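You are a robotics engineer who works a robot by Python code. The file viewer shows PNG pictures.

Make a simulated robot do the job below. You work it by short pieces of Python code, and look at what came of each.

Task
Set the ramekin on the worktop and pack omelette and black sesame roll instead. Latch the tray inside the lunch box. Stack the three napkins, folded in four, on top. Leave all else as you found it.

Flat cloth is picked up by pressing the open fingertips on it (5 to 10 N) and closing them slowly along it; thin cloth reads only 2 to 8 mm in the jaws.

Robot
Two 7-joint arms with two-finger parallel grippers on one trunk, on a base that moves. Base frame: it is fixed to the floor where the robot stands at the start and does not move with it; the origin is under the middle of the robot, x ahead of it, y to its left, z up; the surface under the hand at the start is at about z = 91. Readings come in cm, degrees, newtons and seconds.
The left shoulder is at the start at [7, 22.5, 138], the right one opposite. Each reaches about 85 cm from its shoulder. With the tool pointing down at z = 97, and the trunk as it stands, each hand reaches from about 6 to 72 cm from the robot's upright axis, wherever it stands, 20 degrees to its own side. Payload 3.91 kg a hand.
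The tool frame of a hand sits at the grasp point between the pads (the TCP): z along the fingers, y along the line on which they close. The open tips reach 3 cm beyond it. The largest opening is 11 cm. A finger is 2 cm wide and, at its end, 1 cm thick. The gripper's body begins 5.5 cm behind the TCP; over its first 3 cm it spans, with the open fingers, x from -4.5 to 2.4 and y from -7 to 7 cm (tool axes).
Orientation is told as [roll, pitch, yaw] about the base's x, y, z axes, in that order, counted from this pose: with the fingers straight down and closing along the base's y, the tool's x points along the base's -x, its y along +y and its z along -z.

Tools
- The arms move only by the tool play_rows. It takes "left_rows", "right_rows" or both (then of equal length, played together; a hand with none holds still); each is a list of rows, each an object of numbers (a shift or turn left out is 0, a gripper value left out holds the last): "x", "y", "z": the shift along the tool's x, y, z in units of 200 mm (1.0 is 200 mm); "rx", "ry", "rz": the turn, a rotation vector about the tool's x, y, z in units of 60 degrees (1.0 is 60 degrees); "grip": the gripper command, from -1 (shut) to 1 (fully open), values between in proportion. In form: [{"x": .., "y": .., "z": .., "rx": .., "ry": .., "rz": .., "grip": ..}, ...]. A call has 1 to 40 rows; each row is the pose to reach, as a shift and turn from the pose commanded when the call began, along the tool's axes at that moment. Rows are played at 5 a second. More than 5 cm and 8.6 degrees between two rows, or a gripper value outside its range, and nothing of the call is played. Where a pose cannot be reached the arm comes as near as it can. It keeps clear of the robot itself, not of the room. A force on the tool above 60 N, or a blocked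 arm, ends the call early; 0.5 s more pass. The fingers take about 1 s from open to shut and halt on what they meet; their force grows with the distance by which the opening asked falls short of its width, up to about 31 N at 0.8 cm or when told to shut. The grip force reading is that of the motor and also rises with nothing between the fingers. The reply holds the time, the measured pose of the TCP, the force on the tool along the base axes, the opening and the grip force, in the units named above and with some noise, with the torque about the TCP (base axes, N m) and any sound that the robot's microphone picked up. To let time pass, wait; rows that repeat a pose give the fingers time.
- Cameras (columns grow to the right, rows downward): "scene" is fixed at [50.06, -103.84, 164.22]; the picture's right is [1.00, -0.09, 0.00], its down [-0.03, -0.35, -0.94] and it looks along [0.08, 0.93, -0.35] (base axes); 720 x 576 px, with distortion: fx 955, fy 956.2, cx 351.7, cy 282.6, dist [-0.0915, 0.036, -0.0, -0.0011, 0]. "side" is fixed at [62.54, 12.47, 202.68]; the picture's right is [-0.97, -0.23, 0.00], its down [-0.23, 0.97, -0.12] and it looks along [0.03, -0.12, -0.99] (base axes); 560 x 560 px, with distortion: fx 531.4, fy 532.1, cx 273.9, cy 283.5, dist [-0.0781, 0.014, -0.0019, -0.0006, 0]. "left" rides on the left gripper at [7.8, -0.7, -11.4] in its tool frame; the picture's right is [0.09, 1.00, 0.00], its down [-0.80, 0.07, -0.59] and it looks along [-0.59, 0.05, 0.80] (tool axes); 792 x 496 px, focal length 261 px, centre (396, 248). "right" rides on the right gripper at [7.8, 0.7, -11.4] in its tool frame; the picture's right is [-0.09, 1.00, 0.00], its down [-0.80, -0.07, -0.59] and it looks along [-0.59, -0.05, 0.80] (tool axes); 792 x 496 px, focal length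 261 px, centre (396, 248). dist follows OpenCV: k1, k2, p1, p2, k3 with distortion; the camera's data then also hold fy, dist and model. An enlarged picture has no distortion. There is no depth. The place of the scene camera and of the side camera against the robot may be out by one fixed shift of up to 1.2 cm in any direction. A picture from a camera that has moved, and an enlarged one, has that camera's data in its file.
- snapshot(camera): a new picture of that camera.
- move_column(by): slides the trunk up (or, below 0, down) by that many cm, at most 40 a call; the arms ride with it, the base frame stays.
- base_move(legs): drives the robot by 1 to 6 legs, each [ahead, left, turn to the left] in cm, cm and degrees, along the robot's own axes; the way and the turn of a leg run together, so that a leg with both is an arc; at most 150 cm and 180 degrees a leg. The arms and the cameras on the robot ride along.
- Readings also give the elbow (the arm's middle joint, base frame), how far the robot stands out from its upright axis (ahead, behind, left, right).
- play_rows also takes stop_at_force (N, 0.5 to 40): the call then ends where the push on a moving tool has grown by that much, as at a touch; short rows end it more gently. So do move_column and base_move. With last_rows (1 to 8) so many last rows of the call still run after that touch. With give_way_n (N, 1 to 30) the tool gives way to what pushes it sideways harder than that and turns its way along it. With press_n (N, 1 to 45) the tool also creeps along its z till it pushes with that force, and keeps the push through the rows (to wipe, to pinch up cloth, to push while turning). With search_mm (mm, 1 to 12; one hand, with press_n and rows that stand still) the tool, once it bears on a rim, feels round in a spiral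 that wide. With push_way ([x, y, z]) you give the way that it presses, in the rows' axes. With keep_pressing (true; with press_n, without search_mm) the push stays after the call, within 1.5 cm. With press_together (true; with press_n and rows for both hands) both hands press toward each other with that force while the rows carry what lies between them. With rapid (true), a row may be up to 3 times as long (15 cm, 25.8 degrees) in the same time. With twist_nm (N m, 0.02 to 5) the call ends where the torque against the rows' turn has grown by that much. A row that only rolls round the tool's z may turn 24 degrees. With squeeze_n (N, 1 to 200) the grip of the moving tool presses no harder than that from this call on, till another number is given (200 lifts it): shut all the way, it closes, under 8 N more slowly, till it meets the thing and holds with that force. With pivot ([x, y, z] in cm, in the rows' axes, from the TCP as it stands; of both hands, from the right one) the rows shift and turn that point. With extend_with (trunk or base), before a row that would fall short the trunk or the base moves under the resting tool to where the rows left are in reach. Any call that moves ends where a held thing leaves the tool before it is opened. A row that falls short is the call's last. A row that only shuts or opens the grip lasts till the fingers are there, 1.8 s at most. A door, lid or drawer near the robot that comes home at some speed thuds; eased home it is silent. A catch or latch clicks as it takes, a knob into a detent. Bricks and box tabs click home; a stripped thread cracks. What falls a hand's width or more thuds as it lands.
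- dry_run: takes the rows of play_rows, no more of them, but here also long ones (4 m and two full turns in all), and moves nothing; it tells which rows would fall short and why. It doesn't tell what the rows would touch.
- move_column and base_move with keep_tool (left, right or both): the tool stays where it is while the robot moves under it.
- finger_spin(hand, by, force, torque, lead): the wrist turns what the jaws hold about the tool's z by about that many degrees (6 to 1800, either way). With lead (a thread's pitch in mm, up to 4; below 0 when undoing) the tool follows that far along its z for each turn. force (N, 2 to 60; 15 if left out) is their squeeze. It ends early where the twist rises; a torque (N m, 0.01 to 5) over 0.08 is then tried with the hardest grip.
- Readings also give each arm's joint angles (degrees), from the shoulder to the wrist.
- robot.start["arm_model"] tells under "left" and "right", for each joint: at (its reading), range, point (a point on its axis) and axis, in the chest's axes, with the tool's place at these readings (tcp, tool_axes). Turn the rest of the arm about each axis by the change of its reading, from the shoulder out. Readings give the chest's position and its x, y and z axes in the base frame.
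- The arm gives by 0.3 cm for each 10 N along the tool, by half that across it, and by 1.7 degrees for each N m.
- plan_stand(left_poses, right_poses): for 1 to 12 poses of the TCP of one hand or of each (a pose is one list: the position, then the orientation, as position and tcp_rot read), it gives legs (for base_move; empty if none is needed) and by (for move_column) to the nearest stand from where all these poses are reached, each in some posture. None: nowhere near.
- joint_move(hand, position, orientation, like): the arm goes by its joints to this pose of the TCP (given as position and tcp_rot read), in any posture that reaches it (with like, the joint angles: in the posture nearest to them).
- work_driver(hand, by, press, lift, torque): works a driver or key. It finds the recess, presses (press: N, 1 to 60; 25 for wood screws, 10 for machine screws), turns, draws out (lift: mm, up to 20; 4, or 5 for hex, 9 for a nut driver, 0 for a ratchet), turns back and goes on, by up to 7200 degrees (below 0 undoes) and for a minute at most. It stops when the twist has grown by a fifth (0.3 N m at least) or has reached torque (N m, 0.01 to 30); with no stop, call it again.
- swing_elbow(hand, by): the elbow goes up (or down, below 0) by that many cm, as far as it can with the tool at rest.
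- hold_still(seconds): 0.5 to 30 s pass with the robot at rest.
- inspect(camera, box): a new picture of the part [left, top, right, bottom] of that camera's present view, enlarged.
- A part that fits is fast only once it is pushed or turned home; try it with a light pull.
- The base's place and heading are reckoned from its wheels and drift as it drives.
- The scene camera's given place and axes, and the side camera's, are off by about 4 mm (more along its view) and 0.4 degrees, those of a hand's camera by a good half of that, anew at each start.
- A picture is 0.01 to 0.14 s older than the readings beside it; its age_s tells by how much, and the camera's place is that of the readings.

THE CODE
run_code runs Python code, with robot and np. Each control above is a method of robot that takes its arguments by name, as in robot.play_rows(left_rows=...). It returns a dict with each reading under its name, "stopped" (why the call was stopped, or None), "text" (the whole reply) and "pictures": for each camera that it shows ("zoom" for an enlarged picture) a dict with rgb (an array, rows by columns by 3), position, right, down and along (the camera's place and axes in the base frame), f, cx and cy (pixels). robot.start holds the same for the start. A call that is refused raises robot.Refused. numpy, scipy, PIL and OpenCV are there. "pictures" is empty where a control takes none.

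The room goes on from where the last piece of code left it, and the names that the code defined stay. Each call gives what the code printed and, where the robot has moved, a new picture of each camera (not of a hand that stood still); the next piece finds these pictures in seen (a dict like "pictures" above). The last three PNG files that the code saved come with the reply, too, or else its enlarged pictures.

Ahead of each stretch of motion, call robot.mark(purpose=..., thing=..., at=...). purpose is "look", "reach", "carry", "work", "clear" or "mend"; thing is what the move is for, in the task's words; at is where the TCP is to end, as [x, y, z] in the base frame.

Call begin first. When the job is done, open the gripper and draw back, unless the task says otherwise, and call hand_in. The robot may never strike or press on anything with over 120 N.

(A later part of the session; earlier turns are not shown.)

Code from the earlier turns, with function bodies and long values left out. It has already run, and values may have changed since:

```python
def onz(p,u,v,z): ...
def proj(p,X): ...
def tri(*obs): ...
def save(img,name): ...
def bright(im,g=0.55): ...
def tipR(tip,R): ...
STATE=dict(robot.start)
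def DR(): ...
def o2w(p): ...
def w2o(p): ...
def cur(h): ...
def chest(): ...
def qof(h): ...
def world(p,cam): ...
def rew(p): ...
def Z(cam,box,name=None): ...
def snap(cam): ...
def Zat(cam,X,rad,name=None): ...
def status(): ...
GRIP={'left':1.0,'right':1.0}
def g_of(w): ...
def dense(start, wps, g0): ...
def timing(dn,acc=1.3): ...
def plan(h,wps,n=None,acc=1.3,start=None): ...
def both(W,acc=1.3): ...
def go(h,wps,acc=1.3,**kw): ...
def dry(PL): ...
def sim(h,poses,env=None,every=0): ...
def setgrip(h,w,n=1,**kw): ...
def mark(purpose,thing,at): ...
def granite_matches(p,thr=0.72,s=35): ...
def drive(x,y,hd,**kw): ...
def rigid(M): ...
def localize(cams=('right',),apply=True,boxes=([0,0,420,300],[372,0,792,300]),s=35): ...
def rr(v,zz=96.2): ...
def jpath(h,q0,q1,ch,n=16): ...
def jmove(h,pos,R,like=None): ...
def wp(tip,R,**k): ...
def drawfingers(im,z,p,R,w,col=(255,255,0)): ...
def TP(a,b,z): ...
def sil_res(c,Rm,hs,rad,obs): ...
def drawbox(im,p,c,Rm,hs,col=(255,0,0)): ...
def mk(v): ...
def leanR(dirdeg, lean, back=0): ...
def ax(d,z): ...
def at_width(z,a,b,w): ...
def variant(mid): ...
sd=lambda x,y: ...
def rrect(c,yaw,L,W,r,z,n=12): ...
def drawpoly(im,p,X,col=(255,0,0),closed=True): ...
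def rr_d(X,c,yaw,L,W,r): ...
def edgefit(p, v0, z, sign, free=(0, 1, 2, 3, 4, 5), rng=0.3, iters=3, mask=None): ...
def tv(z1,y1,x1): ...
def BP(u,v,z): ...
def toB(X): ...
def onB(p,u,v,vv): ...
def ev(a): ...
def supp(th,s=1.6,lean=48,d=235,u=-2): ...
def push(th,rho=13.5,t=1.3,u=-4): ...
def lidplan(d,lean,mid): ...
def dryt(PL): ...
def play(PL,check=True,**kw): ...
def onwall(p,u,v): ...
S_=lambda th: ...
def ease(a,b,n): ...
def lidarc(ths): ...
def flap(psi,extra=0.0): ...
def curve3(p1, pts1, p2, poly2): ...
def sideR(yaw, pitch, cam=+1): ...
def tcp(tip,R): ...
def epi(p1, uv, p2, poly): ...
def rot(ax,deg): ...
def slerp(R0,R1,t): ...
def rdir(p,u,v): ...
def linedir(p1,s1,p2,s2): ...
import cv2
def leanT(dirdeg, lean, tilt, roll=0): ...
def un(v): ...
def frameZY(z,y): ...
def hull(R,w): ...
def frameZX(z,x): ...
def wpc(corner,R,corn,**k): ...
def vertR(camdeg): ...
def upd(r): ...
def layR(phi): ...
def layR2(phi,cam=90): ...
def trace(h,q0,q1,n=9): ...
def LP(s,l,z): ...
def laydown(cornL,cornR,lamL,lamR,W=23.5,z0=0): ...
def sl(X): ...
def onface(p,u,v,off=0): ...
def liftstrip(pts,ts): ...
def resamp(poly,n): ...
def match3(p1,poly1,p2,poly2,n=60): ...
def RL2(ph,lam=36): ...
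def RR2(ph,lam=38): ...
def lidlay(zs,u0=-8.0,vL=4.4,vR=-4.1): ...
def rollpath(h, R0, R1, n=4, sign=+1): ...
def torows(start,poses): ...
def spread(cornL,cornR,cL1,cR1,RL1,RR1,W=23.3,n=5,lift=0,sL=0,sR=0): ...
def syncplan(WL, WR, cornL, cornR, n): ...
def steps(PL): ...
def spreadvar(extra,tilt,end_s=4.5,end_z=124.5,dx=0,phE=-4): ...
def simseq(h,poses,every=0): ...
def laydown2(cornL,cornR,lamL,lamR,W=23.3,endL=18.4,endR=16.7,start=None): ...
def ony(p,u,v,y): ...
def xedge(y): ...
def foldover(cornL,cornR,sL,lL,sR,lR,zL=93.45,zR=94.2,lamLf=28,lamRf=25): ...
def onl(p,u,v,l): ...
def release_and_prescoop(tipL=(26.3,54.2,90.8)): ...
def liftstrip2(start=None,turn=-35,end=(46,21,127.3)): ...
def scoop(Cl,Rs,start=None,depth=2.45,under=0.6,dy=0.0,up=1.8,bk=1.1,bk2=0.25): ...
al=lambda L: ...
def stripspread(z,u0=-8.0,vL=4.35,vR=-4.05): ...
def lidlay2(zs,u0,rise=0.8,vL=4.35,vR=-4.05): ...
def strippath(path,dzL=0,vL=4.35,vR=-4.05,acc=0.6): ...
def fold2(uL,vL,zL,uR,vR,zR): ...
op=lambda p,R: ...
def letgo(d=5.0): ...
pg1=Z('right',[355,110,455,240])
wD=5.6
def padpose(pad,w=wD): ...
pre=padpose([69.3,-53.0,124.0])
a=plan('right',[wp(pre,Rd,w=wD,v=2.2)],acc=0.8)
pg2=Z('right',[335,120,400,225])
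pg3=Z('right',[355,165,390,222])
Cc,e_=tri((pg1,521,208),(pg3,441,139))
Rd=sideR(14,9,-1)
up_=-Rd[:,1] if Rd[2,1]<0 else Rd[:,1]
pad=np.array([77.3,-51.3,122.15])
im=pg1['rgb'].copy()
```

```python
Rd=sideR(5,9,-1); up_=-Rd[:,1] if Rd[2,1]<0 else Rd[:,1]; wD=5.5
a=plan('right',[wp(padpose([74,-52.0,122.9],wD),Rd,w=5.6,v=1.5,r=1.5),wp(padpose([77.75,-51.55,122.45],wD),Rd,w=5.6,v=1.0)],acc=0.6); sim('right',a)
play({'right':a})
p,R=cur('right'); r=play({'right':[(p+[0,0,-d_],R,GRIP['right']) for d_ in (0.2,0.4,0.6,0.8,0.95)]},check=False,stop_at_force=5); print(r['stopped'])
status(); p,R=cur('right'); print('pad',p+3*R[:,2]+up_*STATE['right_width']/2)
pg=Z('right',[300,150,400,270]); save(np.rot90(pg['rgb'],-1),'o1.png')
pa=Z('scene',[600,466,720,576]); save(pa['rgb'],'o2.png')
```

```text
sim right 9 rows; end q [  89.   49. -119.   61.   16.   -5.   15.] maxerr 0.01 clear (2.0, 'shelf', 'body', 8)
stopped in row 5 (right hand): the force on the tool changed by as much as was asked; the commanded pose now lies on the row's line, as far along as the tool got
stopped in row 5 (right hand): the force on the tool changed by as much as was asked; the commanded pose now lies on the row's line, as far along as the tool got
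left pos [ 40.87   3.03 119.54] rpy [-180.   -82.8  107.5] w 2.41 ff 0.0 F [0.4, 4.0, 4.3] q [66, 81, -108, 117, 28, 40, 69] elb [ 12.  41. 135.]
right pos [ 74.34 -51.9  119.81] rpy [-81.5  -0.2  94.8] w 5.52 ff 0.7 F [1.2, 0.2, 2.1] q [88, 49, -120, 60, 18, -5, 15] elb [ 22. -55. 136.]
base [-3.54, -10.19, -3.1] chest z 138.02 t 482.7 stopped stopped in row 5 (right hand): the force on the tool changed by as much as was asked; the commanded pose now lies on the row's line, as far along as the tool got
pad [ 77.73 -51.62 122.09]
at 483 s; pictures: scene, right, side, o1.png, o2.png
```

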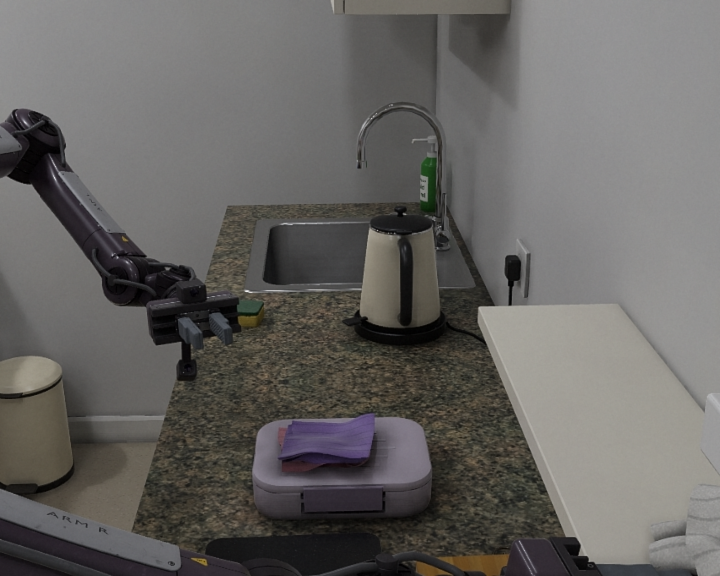

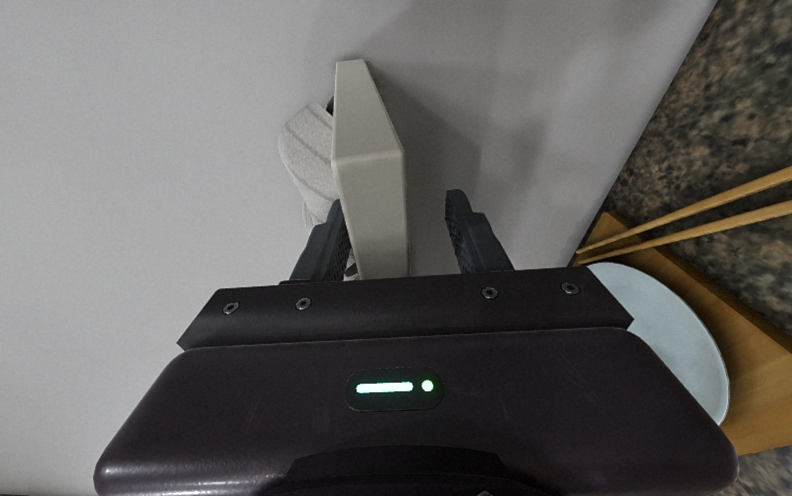

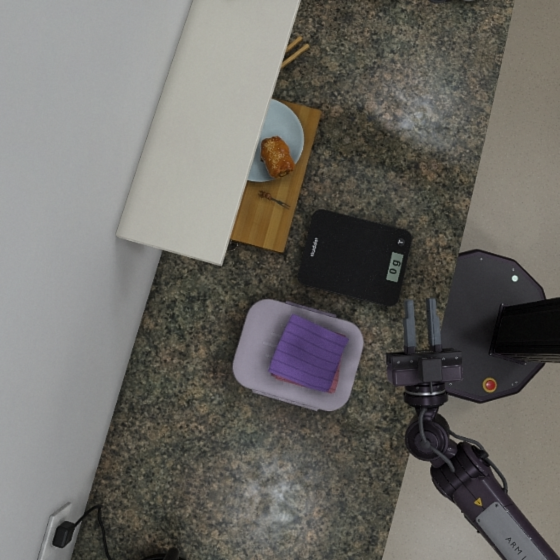

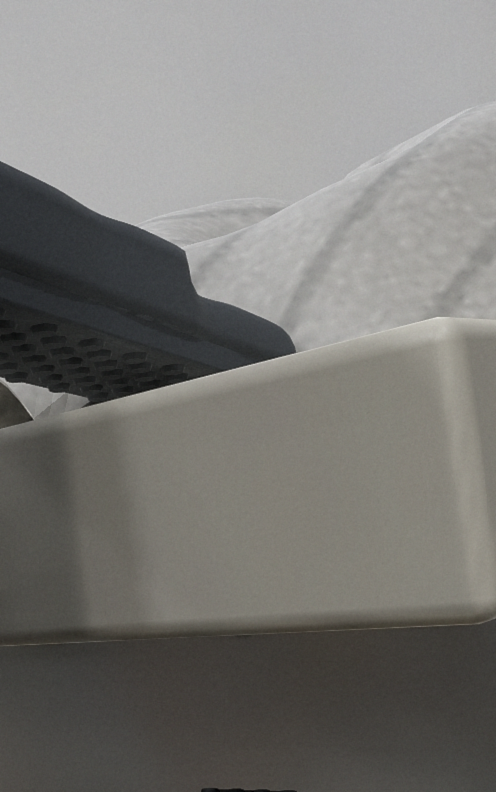

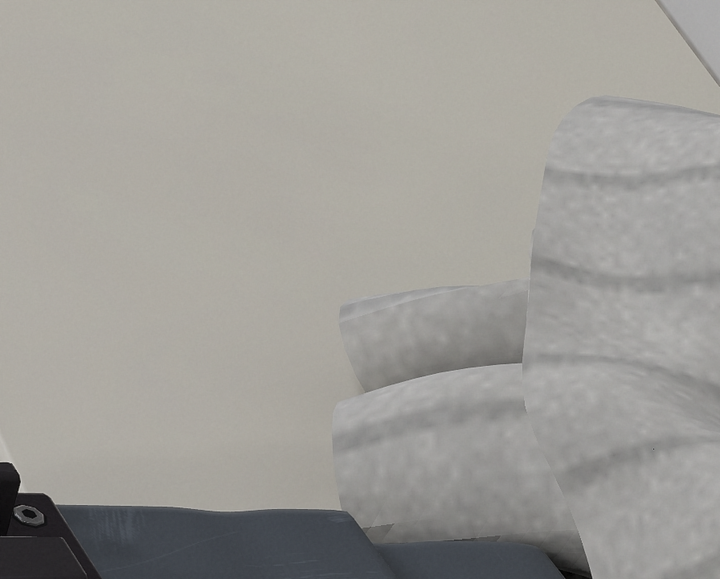

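```python
p,R=cur('right'); R=Rd; g=GRIP['right']
dv=np.array([-1,0.04,0])*5.6
ss=[0,0,0,0.04,0.13,0.25,0.38,0.51,0.64,0.77,0.89,0.97,1.0]
pw=(cur('right')[1].T@np.array([0,0,-1.])).tolist(); R=cur('right')[1]
mark('work','grey napkin: slide its corner to the shelf edge',p+dv)
r=play({'right':[(p+dv*s,R,g) for s in ss]},check=False,press_n=6,push_way=pw); print(r['stopped'])
status(); p,R=cur('right'); print('pad',p+3*R[:,2]+up_*STATE['right_width']/2)
pg=Z('right',[300,150,400,270]); save(np.rot90(pg['rgb'],-1),'o1.png')
pa=Z('scene',[560,466,720,576]); save(pa['rgb'],'o2.png')
```

```text
None
left pos [ 40.83   3.08 119.55] rpy [179.9 -82.8 107.6] w 2.41 ff 0.0 F [0.4, 4.0, 4.2] q [66, 81, -108, 117, 28, 40, 69] elb [ 12.  41. 135.]
right pos [ 68.76 -51.58 119.71] rpy [-82.1  -0.1  94.9] w 5.61 ff 4.1 F [3.6, -0.8, 7.3] q [90, 60, -120, 77, 20, -10, 8] elb [ 18. -59. 137.]
base [-3.54, -10.19, -3.1] chest z 138.03 t 485.6 stopped None
pad [ 72.16 -51.29 122.07]
at 486 s; pictures: scene, right, side, o1.png, o2.png
```

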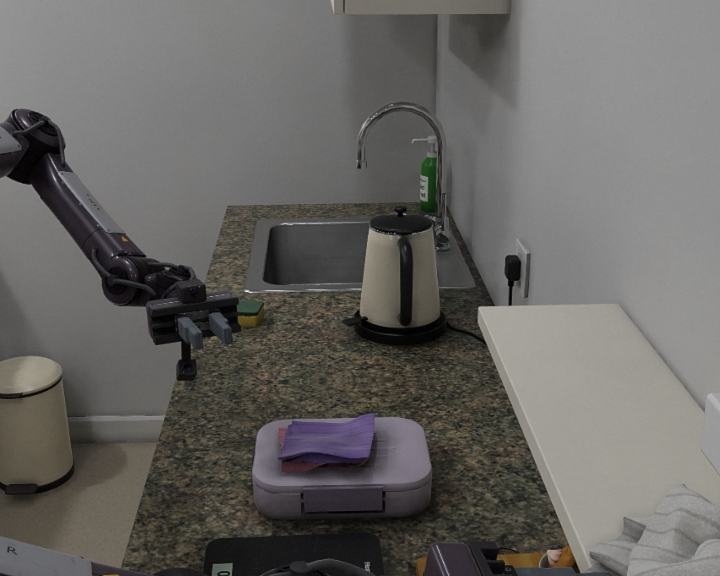

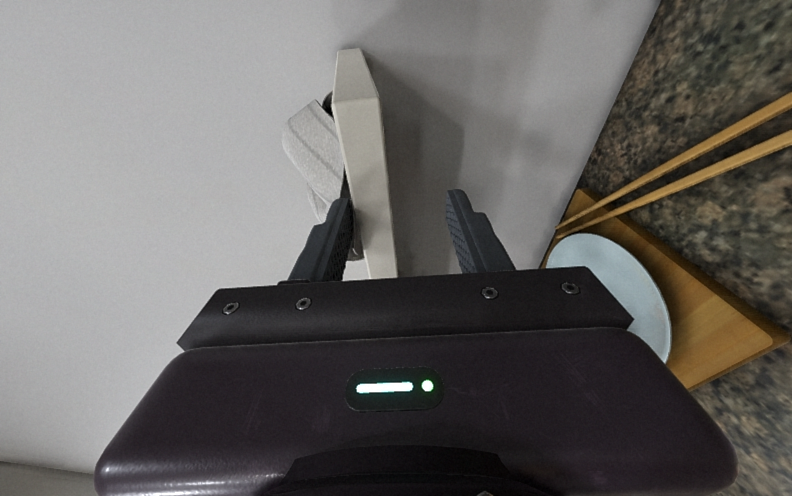

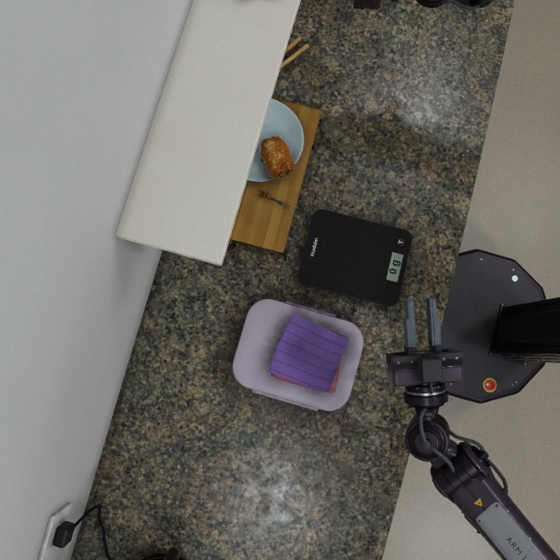

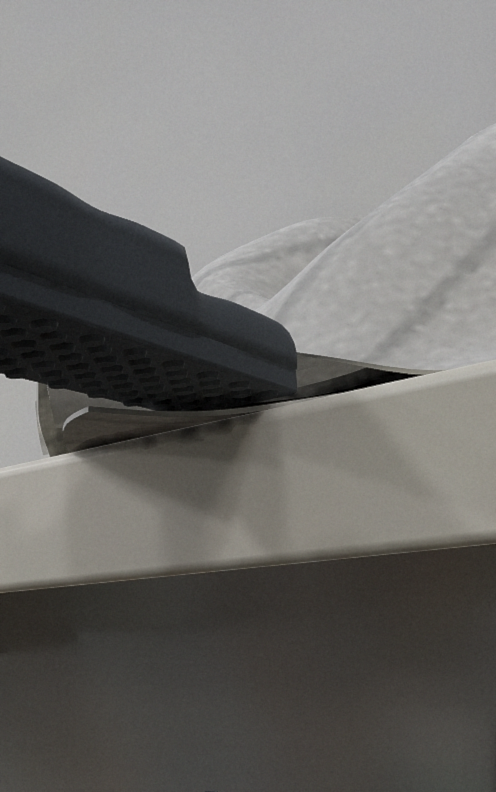

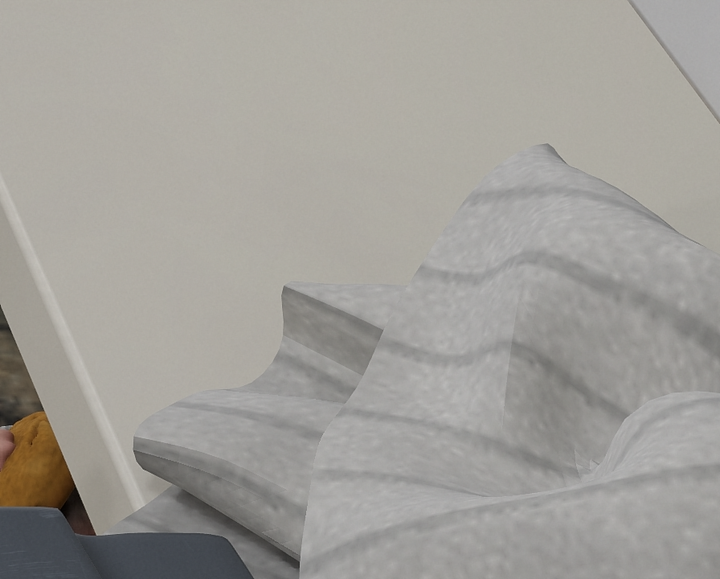

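```python
p,R=cur('right')
seq=[(-0.5,0,5.6),(-1.05,0,5.6),(-1.4,0.1,5.6),(-1.3,0.8,4.9),(-1.2,1.7,3.3),(-1.1,2.5,1.7),(-1.0,3.1,0),(-1.0,3.1,0),(-1.0,3.1,0),(-1.0,3.1,0)]
rows=[(p+[dx_,0,dz_],R,g_of(w_)) for dx_,dz_,w_ in seq]
print([(q_[0]+3*R[:,2]+up_*w_/2).round(2).tolist() for q_,(_,_,w_) in zip(rows,seq)][2:7])
mark('reach','corner of the grey napkin',rows[-1][0])
play({'right':rows},check=False); status()
pg=Z('right',[340,150,450,270]); save(np.rot90(pg['rgb'],-1),'o1.png')
pa=Z('scene',[540,466,700,576]); save(pa['rgb'],'o2.png')
```

```text
[[70.76, -51.29, 122.16], [70.8, -51.29, 122.52], [70.78, -51.3, 122.63], [70.75, -51.31, 122.64], [70.72, -51.32, 122.4]]
left pos [ 40.87   3.01 119.55] rpy [-180.   -82.8  107.5] w 2.41 ff 0.1 F [0.5, 2.0, 3.7] q [66, 81, -108, 117, 28, 40, 69] elb [ 12.  41. 135.]
right pos [ 67.74 -51.69 122.39] rpy [-81.3   0.2  94.9] w 0.17 ff 16.0 F [-0.6, -0.6, -0.7] q [94, 64, -119, 82, 14, -11, 7] elb [ 16. -60. 138.]
base [-3.54, -10.19, -3.1] chest z 138.02 t 487.7 stopped None
at 488 s; pictures: scene, right, side, o1.png, o2.png
```

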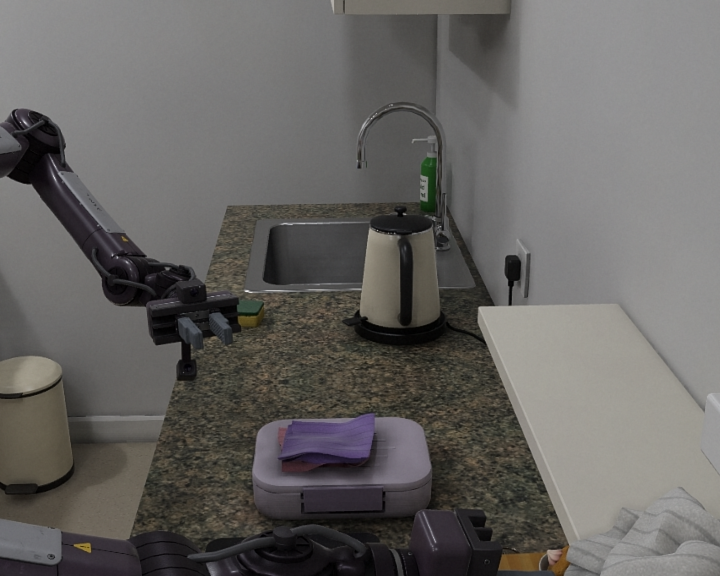

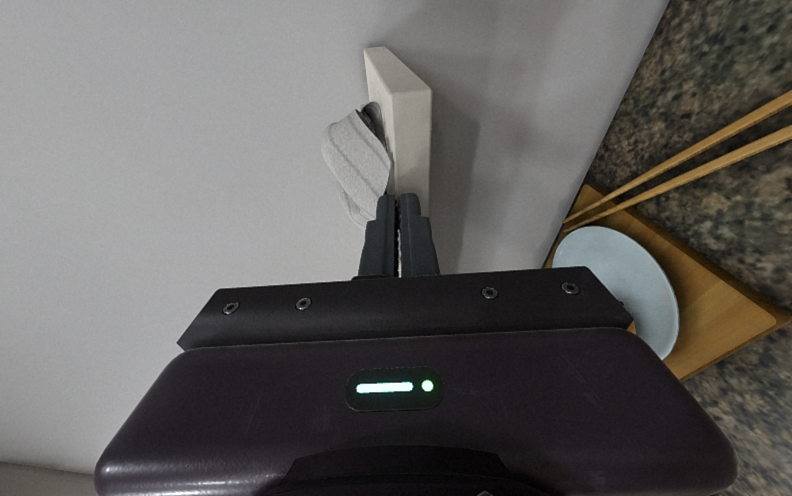

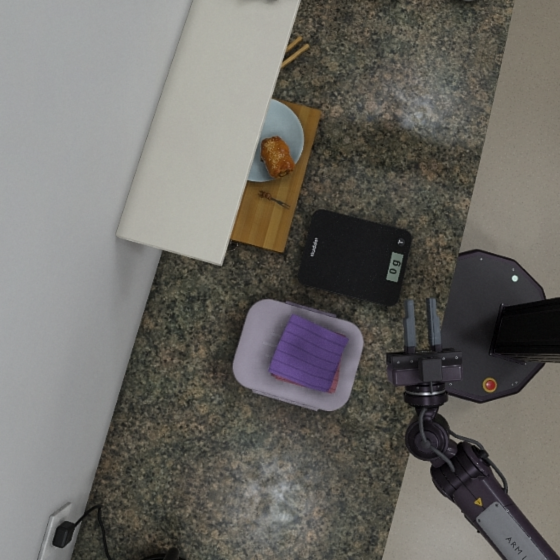

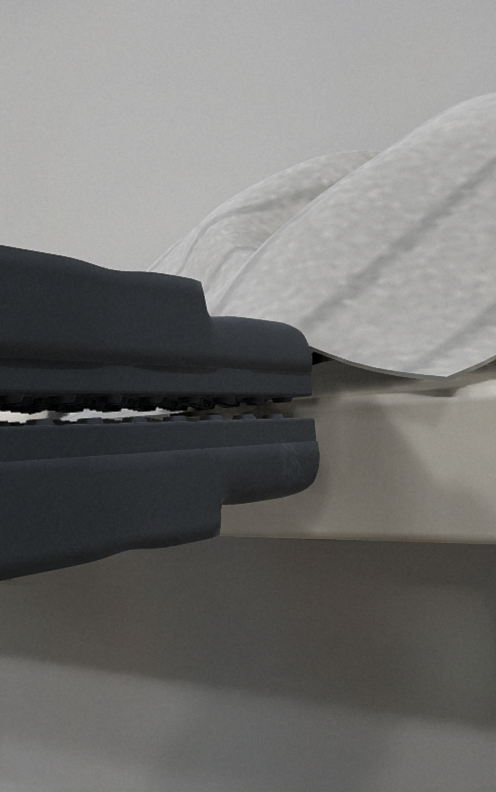

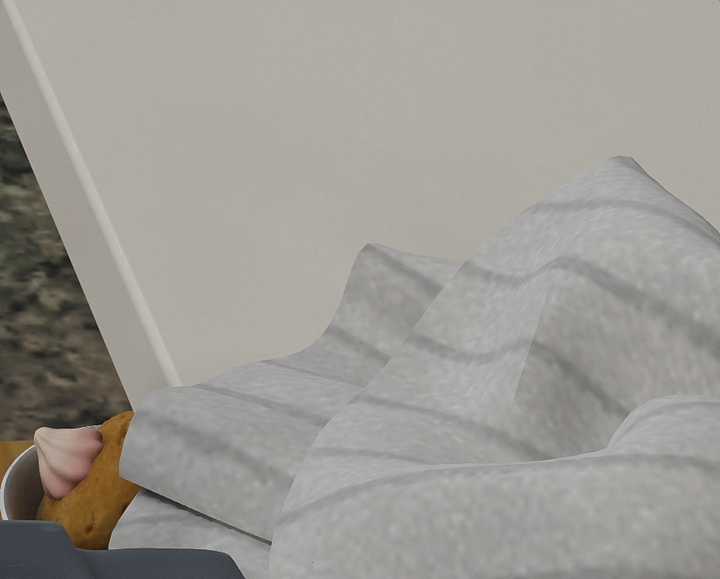

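```python
r=robot.snapshot(camera='right'); print({k:r[k] for k in r if 'right_' in k and ('width' in k or 'finger' in k)}, r['text'][:400])
pg=Z('right',[380,185,420,275]); save(np.rot90(bright(pg['rgb'],0.6),-1),'o1.png')
```

```text
{} taken
at 488 s; pictures: o1.png
```

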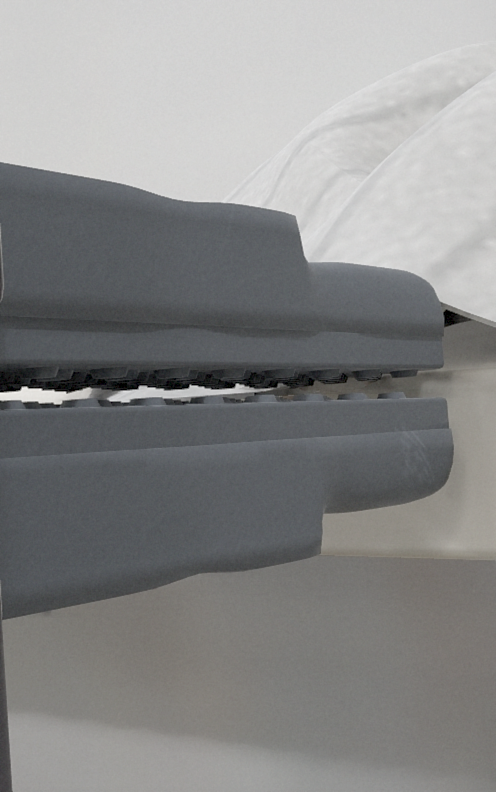

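```python
RRt=frameZX([0.1,0.1,-1],[np.cos(np.radians(0)),np.sin(np.radians(0)),0])
Rm=leanT(270,8,35)
W=[wp([72,-50.5,131],sideR(5,20,-1),w=0,v=2,r=4),wp([70,-46,142],sideR(8,32,-1),w=0,v=2.3,r=5)]
W2=[wp([56,-30,144],Rm,w=0,v=2.5,r=6),wp([47,-17,141],slerp(Rm,RRt,0.6),w=0,v=2.2,r=4,a=6),wp([44,-13,139.5],RRt,w=0,v=1.5,a=6)]
allr=plan('right',W+W2,acc=0.6); sim('right',allr,every=4); print(dryt({'right':allr}))
```

```text
0 [ 67.8 -51.6 123.1] [  96.   64. -118.   83.   12.  -11.    7.] 0.0 (8.9, 'shelf', 'body')
4 [ 68.8 -50.9 130. ] [ 108.   63. -114.   83.  -12.   -8.   12.] 0.0 (10.1, 'shelf', 'body')
8 [ 68.3 -48.4 138.3] [ 120.   57. -111.   79.  -36.   -1.   17.] 0.0 (16.9, 'shelf', 'body')
12 [ 64.6 -42.8 144.2] [ 129.   49. -108.   78.  -57.    5.   24.] 0.0 (22.5, 'upper', 'cam')
16 [ 58.3 -35.3 145.6] [ 134.   43. -104.   83.  -72.   10.   38.] 0.0 (29.5, 'wall', 'body')
20 [ 52.7 -27.8 145.8] [ 137.   37. -101.   87.  -80.   20.   37.] 0.0 (33.8, 'wall', 'body')
24 [ 48.9 -22.  144.7] [ 138.   31. -100.   88.  -82.   29.   22.] 0.0 (36.8, 'shelf', 'body')
28 [ 45.9 -17.1 143.6] [ 139.   22. -101.   85.  -84.   38.    3.] 0.0 (37.6, 'wall', 'cam')
32 [ 44.2 -14.1 142.7] [ 144.   12. -109.   80.  -84.   49.  -20.] 0.0 (37.0, 'wall', 'cam')
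sim right 35 rows; end q [ 145.    9. -111.   78.  -84.   52.  -27.] maxerr 0.02 clear (8.9, 'shelf', 'body', 0)
every row is in reach
at 488 s; pictures: scene, side
```

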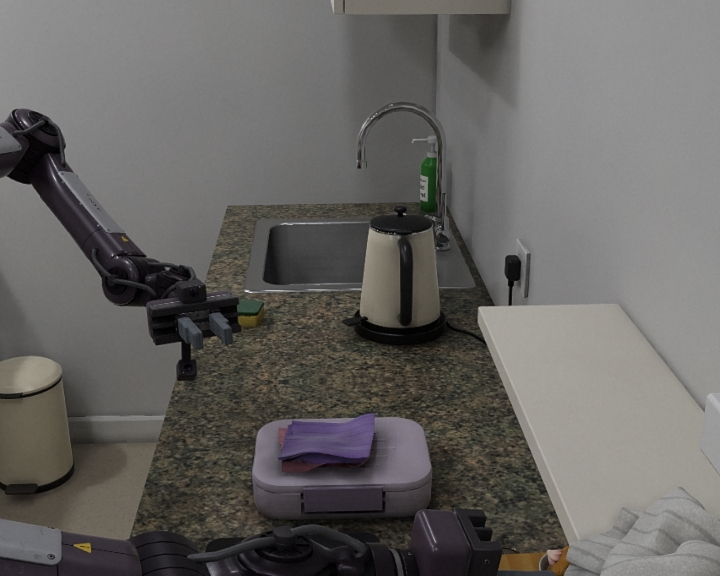

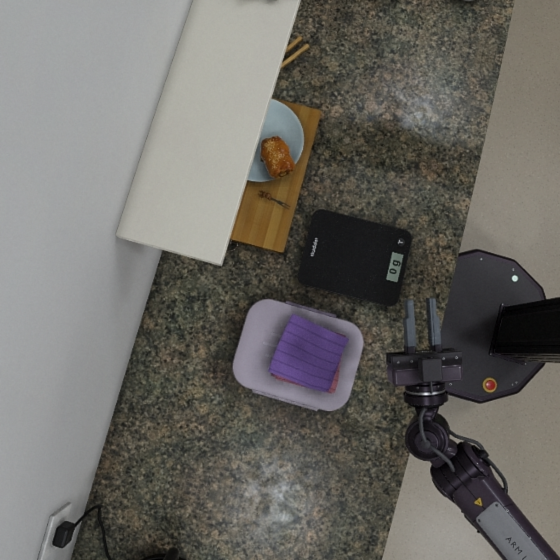

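```python
W=[wp([72,-50.5,129],sideR(5,17,-1),w=0,v=1.8,r=4),wp([72.5,-48.5,139],sideR(8,28,-1),w=0,v=2.2)]
a=plan('right',W,acc=0.6); mark('carry','grey napkin',tcp([44,-13,139.5],RRt)); play({'right':a}); status()
pa=Z('scene',[480,300,720,576]); save(pa['rgb'],'o1.png')
```

```text
left pos [ 40.88   3.04 119.55] rpy [-180.   -82.8  107.5] w 2.41 ff 0.0 F [0.5, 2.1, 3.8] q [66, 81, -108, 117, 28, 40, 69] elb [ 12.  41. 135.]
right pos [ 69.96 -48.9  140.34] rpy [-62.   -0.3  97.7] w 0.15 ff 15.8 F [2.1, -0.5, -1.1] q [121, 52, -112, 71, -37, 5, 16] elb [ 18. -56. 148.]
base [-3.54, -10.19, -3.1] chest z 138.12 t 491.0 stopped None
at 491 s; pictures: scene, right, side, o1.png
```

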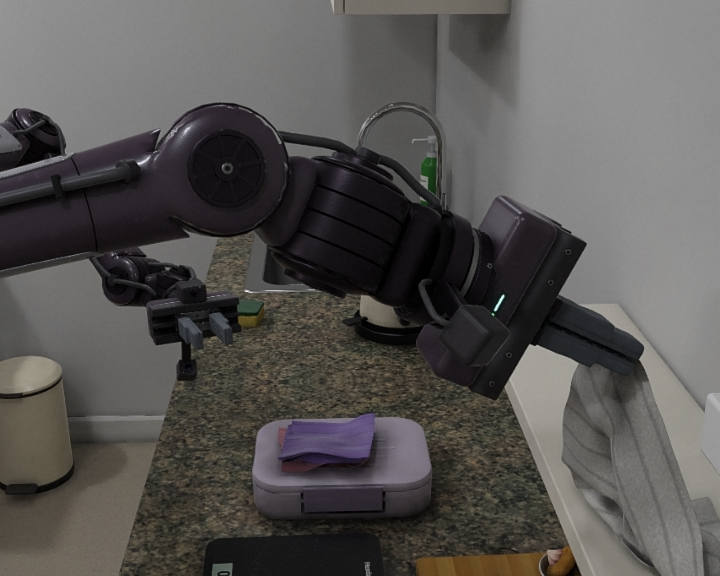

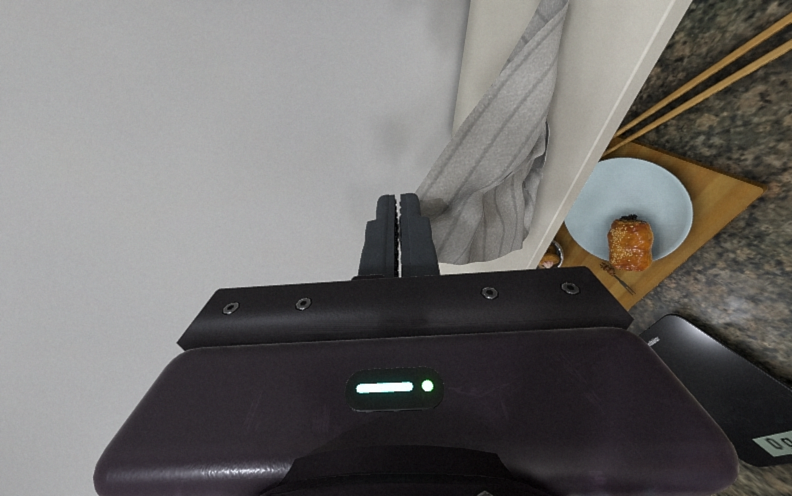

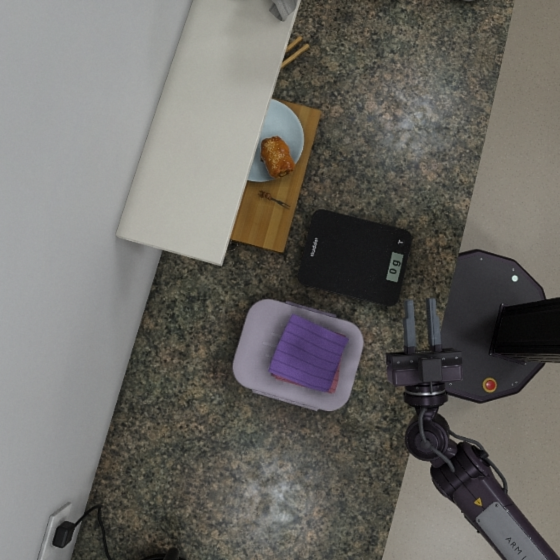

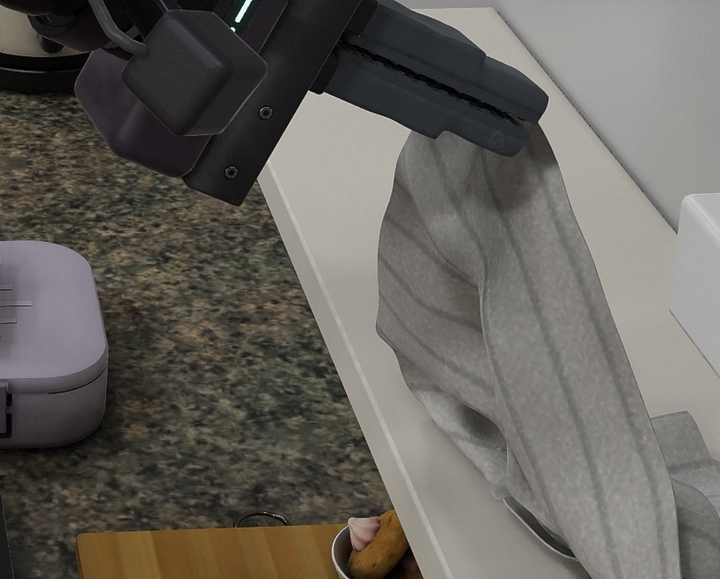

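```python
W2=[wp([69,-44,145],sideR(9,36,-1),w=0,v=2.2,r=4),wp([56,-30,144.5],Rm,w=0,v=2.3,r=6),wp([47,-18,141.5],slerp(Rm,RRt,0.6),w=0,v=2.2,r=4,a=6),wp([44.5,-14.5,140],RRt,w=0,v=1.5,a=6)]
a=plan('right',W2,acc=0.5); sim('right',a); play({'right':a}); status()
pa=Z('scene',[120,150,360,500]); save(pa['rgb'],'o1.png')
```

```text
sim right 29 rows; end q [ 146.   10. -113.   78.  -84.   54.  -29.] maxerr 0.02 clear (15.8, 'upper', 'cam', 0)
left pos [ 40.87   3.14 119.54] rpy [-179.9  -82.8  107.4] w 2.41 ff 0.0 F [0.5, 2.2, 2.1] q [66, 81, -108, 117, 28, 40, 69] elb [ 12.  41. 135.]
right pos [ 44.02 -14.87 142.95] rpy [ -5.5   5.6 179.7] w 0.15 ff 16.5 F [1.2, -0.4, -0.5] q [153, 9, -123, 83, -71, 60, -22] elb [ 17. -36. 164.]
base [-3.54, -10.19, -3.1] chest z 137.97 t 498.1 stopped None
at 498 s; pictures: scene, right, side, o1.png
```

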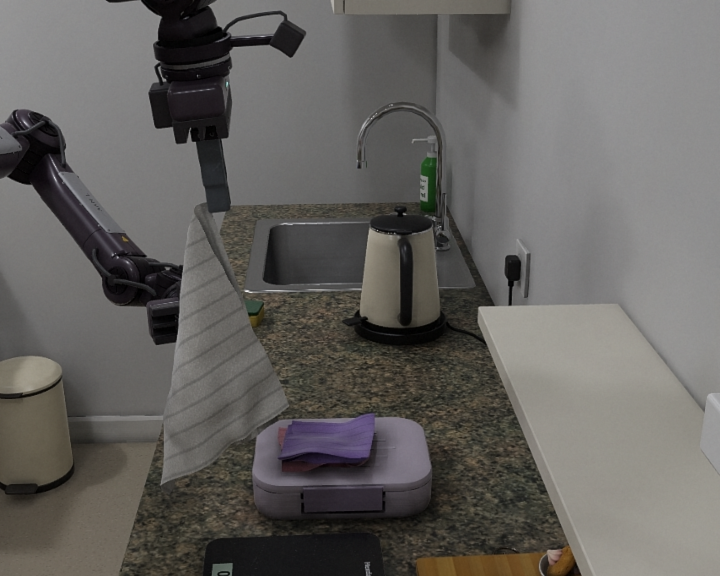

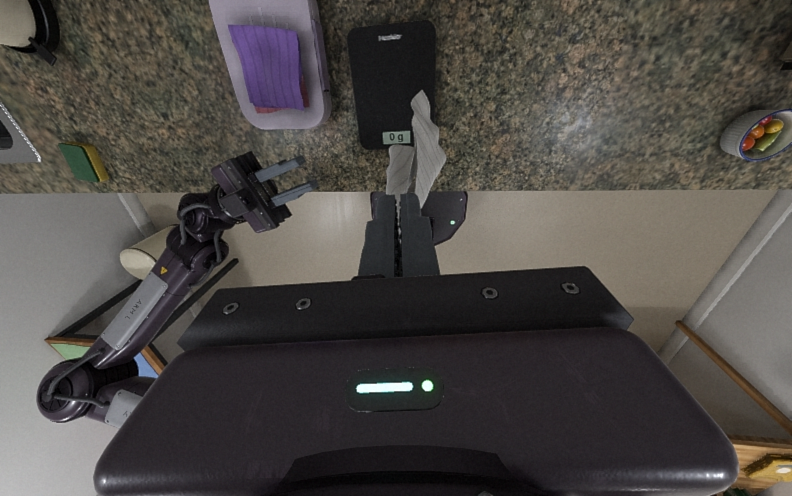

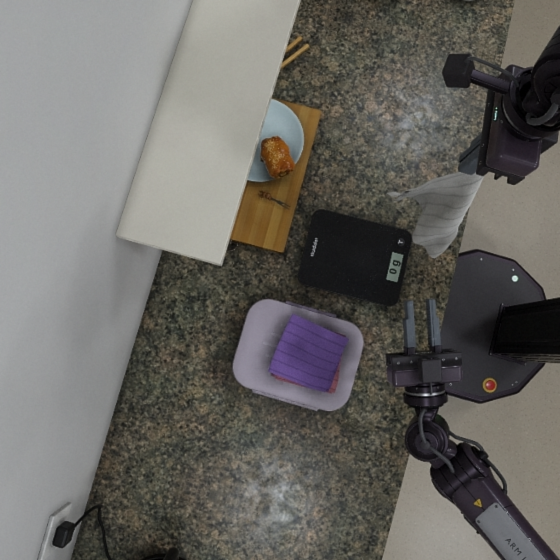

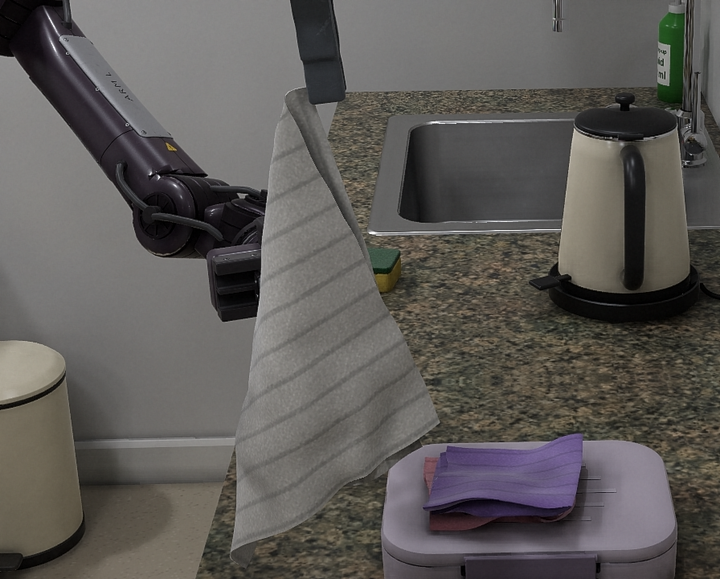

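```python
drive(-4.7,17.0,-2.4); status()
localize(('right',),apply=True)
pa=Z('scene',[130,130,330,400]); pl=Z('left',[240,0,520,280]); pb=Z('side',[350,300,500,440])
save(pa['rgb'],'o1.png'); save(pl['rgb'],'o2.png'); save(pb['rgb'],'o3.png')
```

```text
drive [-2.17 26.74  0.  ] None time: 502.4 | chest axes: [[0.9989, -0.0469, -0.0033], [0.0469, 0.9989, -0.0027], [0.0034, 0.0025, 1.0]]
left pos [ 39.67  29.94 119.49] rpy [-179.5  -82.7  107.5] w 2.41 ff 0.0 F [-0.2, 0.0, 1.9] q [66, 81, -108, 117, 28, 40, 69] elb [ 10.  67. 135.]
right pos [ 42.95  11.96 142.94] rpy [  -5.4    5.5 -179.8] w 0.15 ff 16.3 F [1.1, -0.8, -0.2] q [153, 9, -123, 83, -71, 60, -22] elb [ 16. -10. 164.]
base [-4.69, 15.81, -2.8] chest z 137.97 t 502.4 stopped None
right 232 177 rot 0.04 shift [-0.21  0.04] at [40.  5.] rms 0.044 scale 1.001
D [-0.46  0.42  0.5 ]
at 504 s; pictures: scene, right, left, side, o1.png, o2.png, o3.png
```

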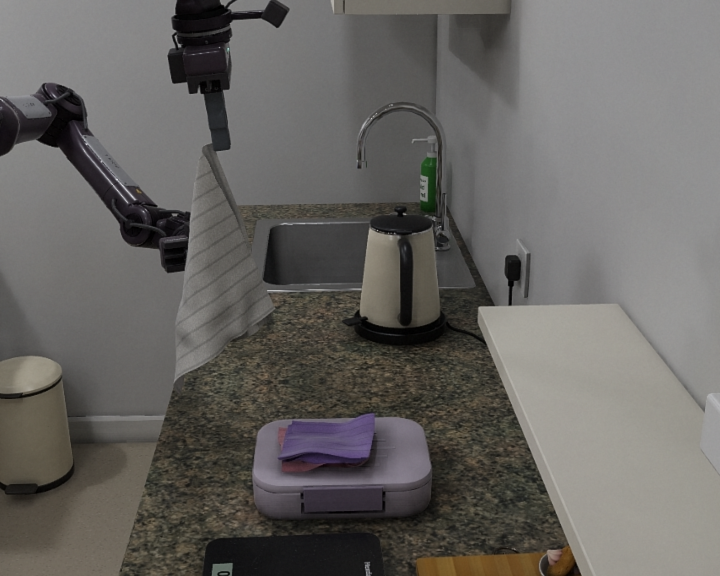

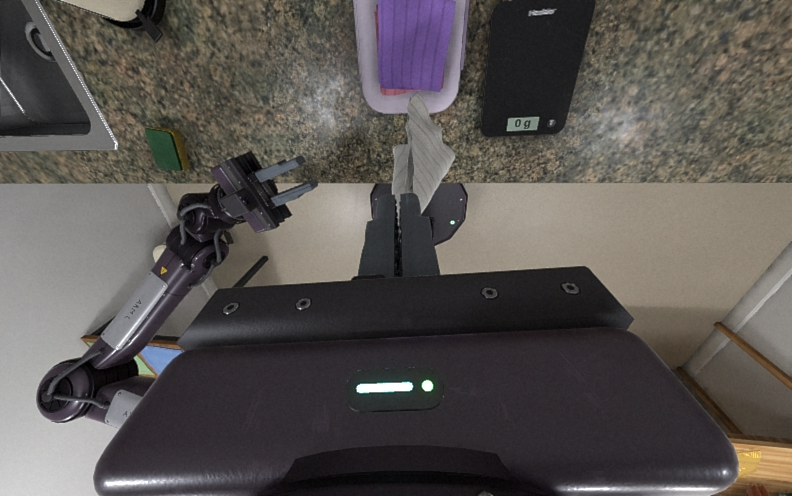

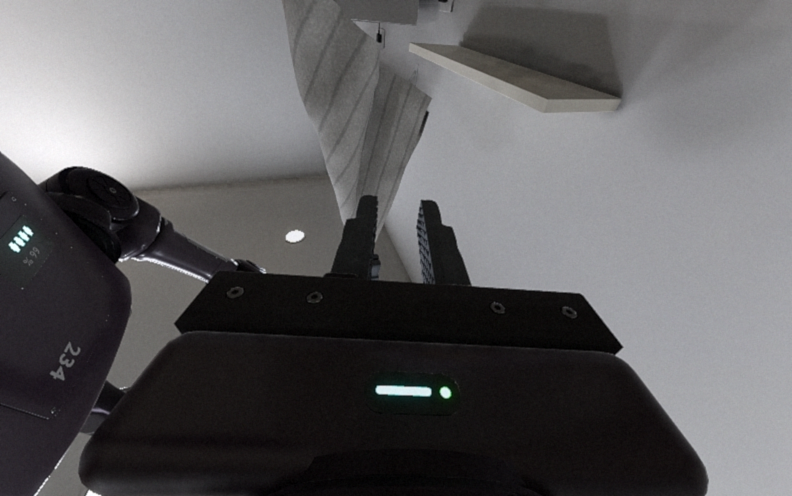

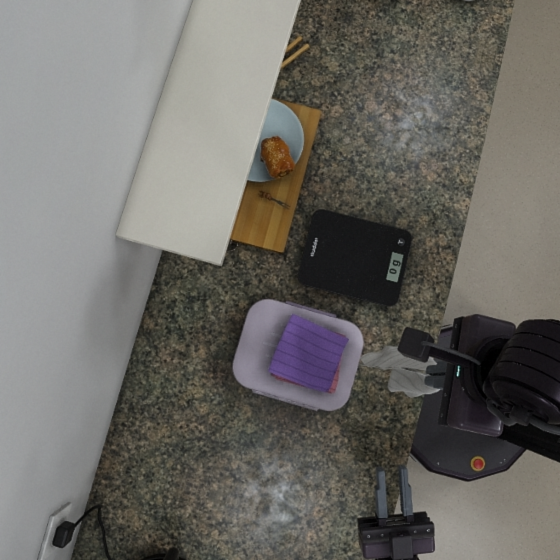

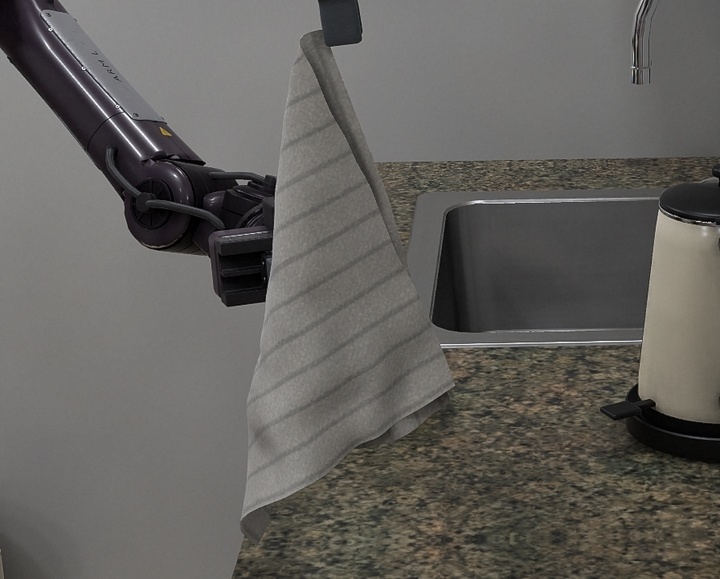

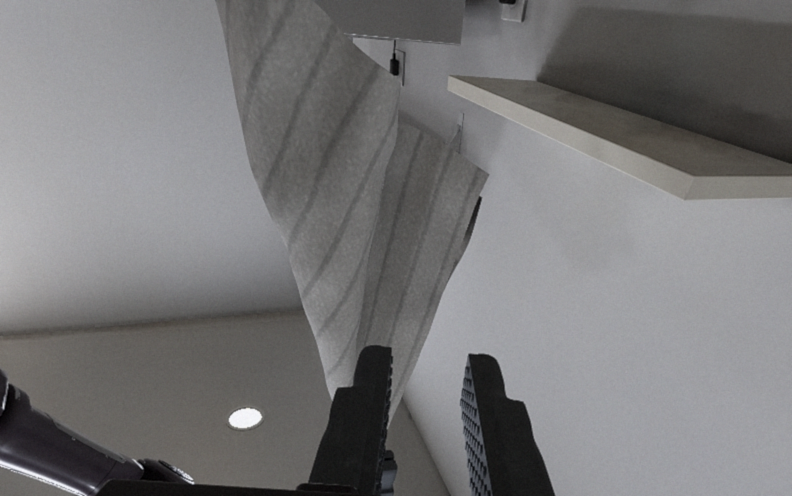

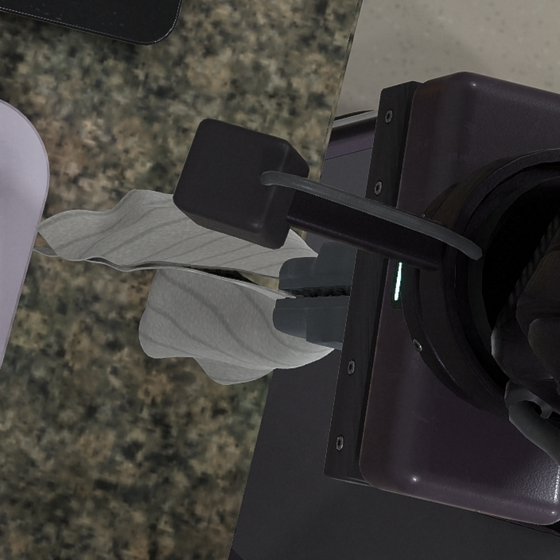

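```python
pa=Z('scene',[225,275,295,350]); pr=Z('right',[375,85,465,215]); pb=Z('side',[355,335,415,395]); pl=Z('left',[370,60,450,150])
save(bright(pa['rgb'],0.7),'o1.png'); save(bright(pr['rgb'],0.8),'o2.png'); save(bright(pb['rgb'],0.8),'o3.png')
```

```text
at 507 s; pictures: o1.png, o2.png, o3.png
```

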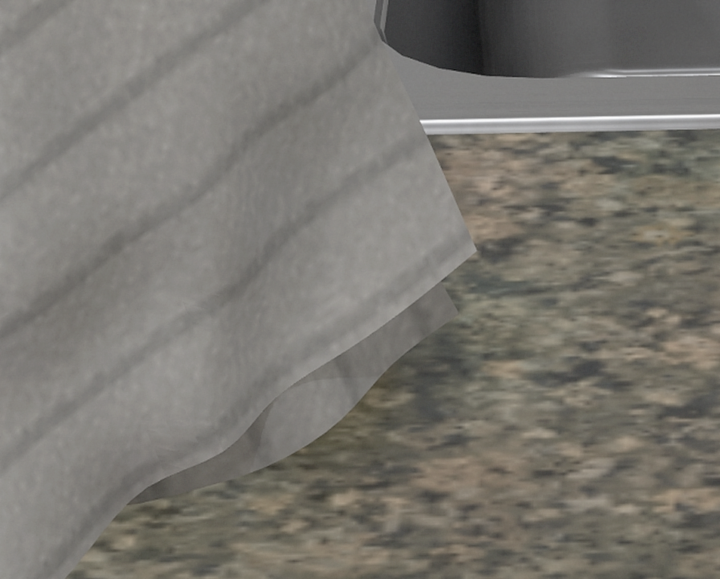

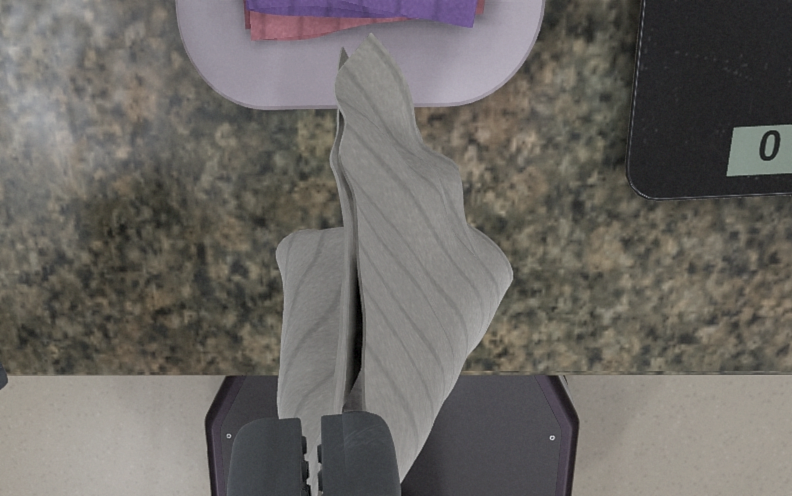

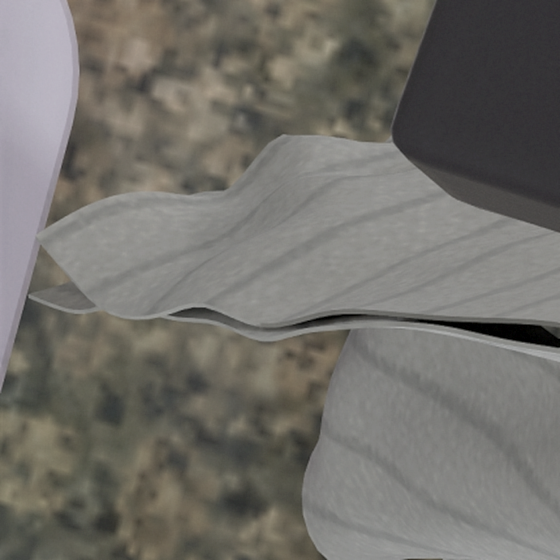

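```python
save(bright(pl['rgb'],0.55),'o1.png'); pa2=Z('scene',[190,125,245,185]); save(bright(pa2['rgb'],0.6),'o2.png'); pr2=Z('right',[385,85,445,150]); save(bright(pr2['rgb'],0.8),'o3.png')
```

```text
at 507 s; pictures: o1.png, o2.png, o3.png
```

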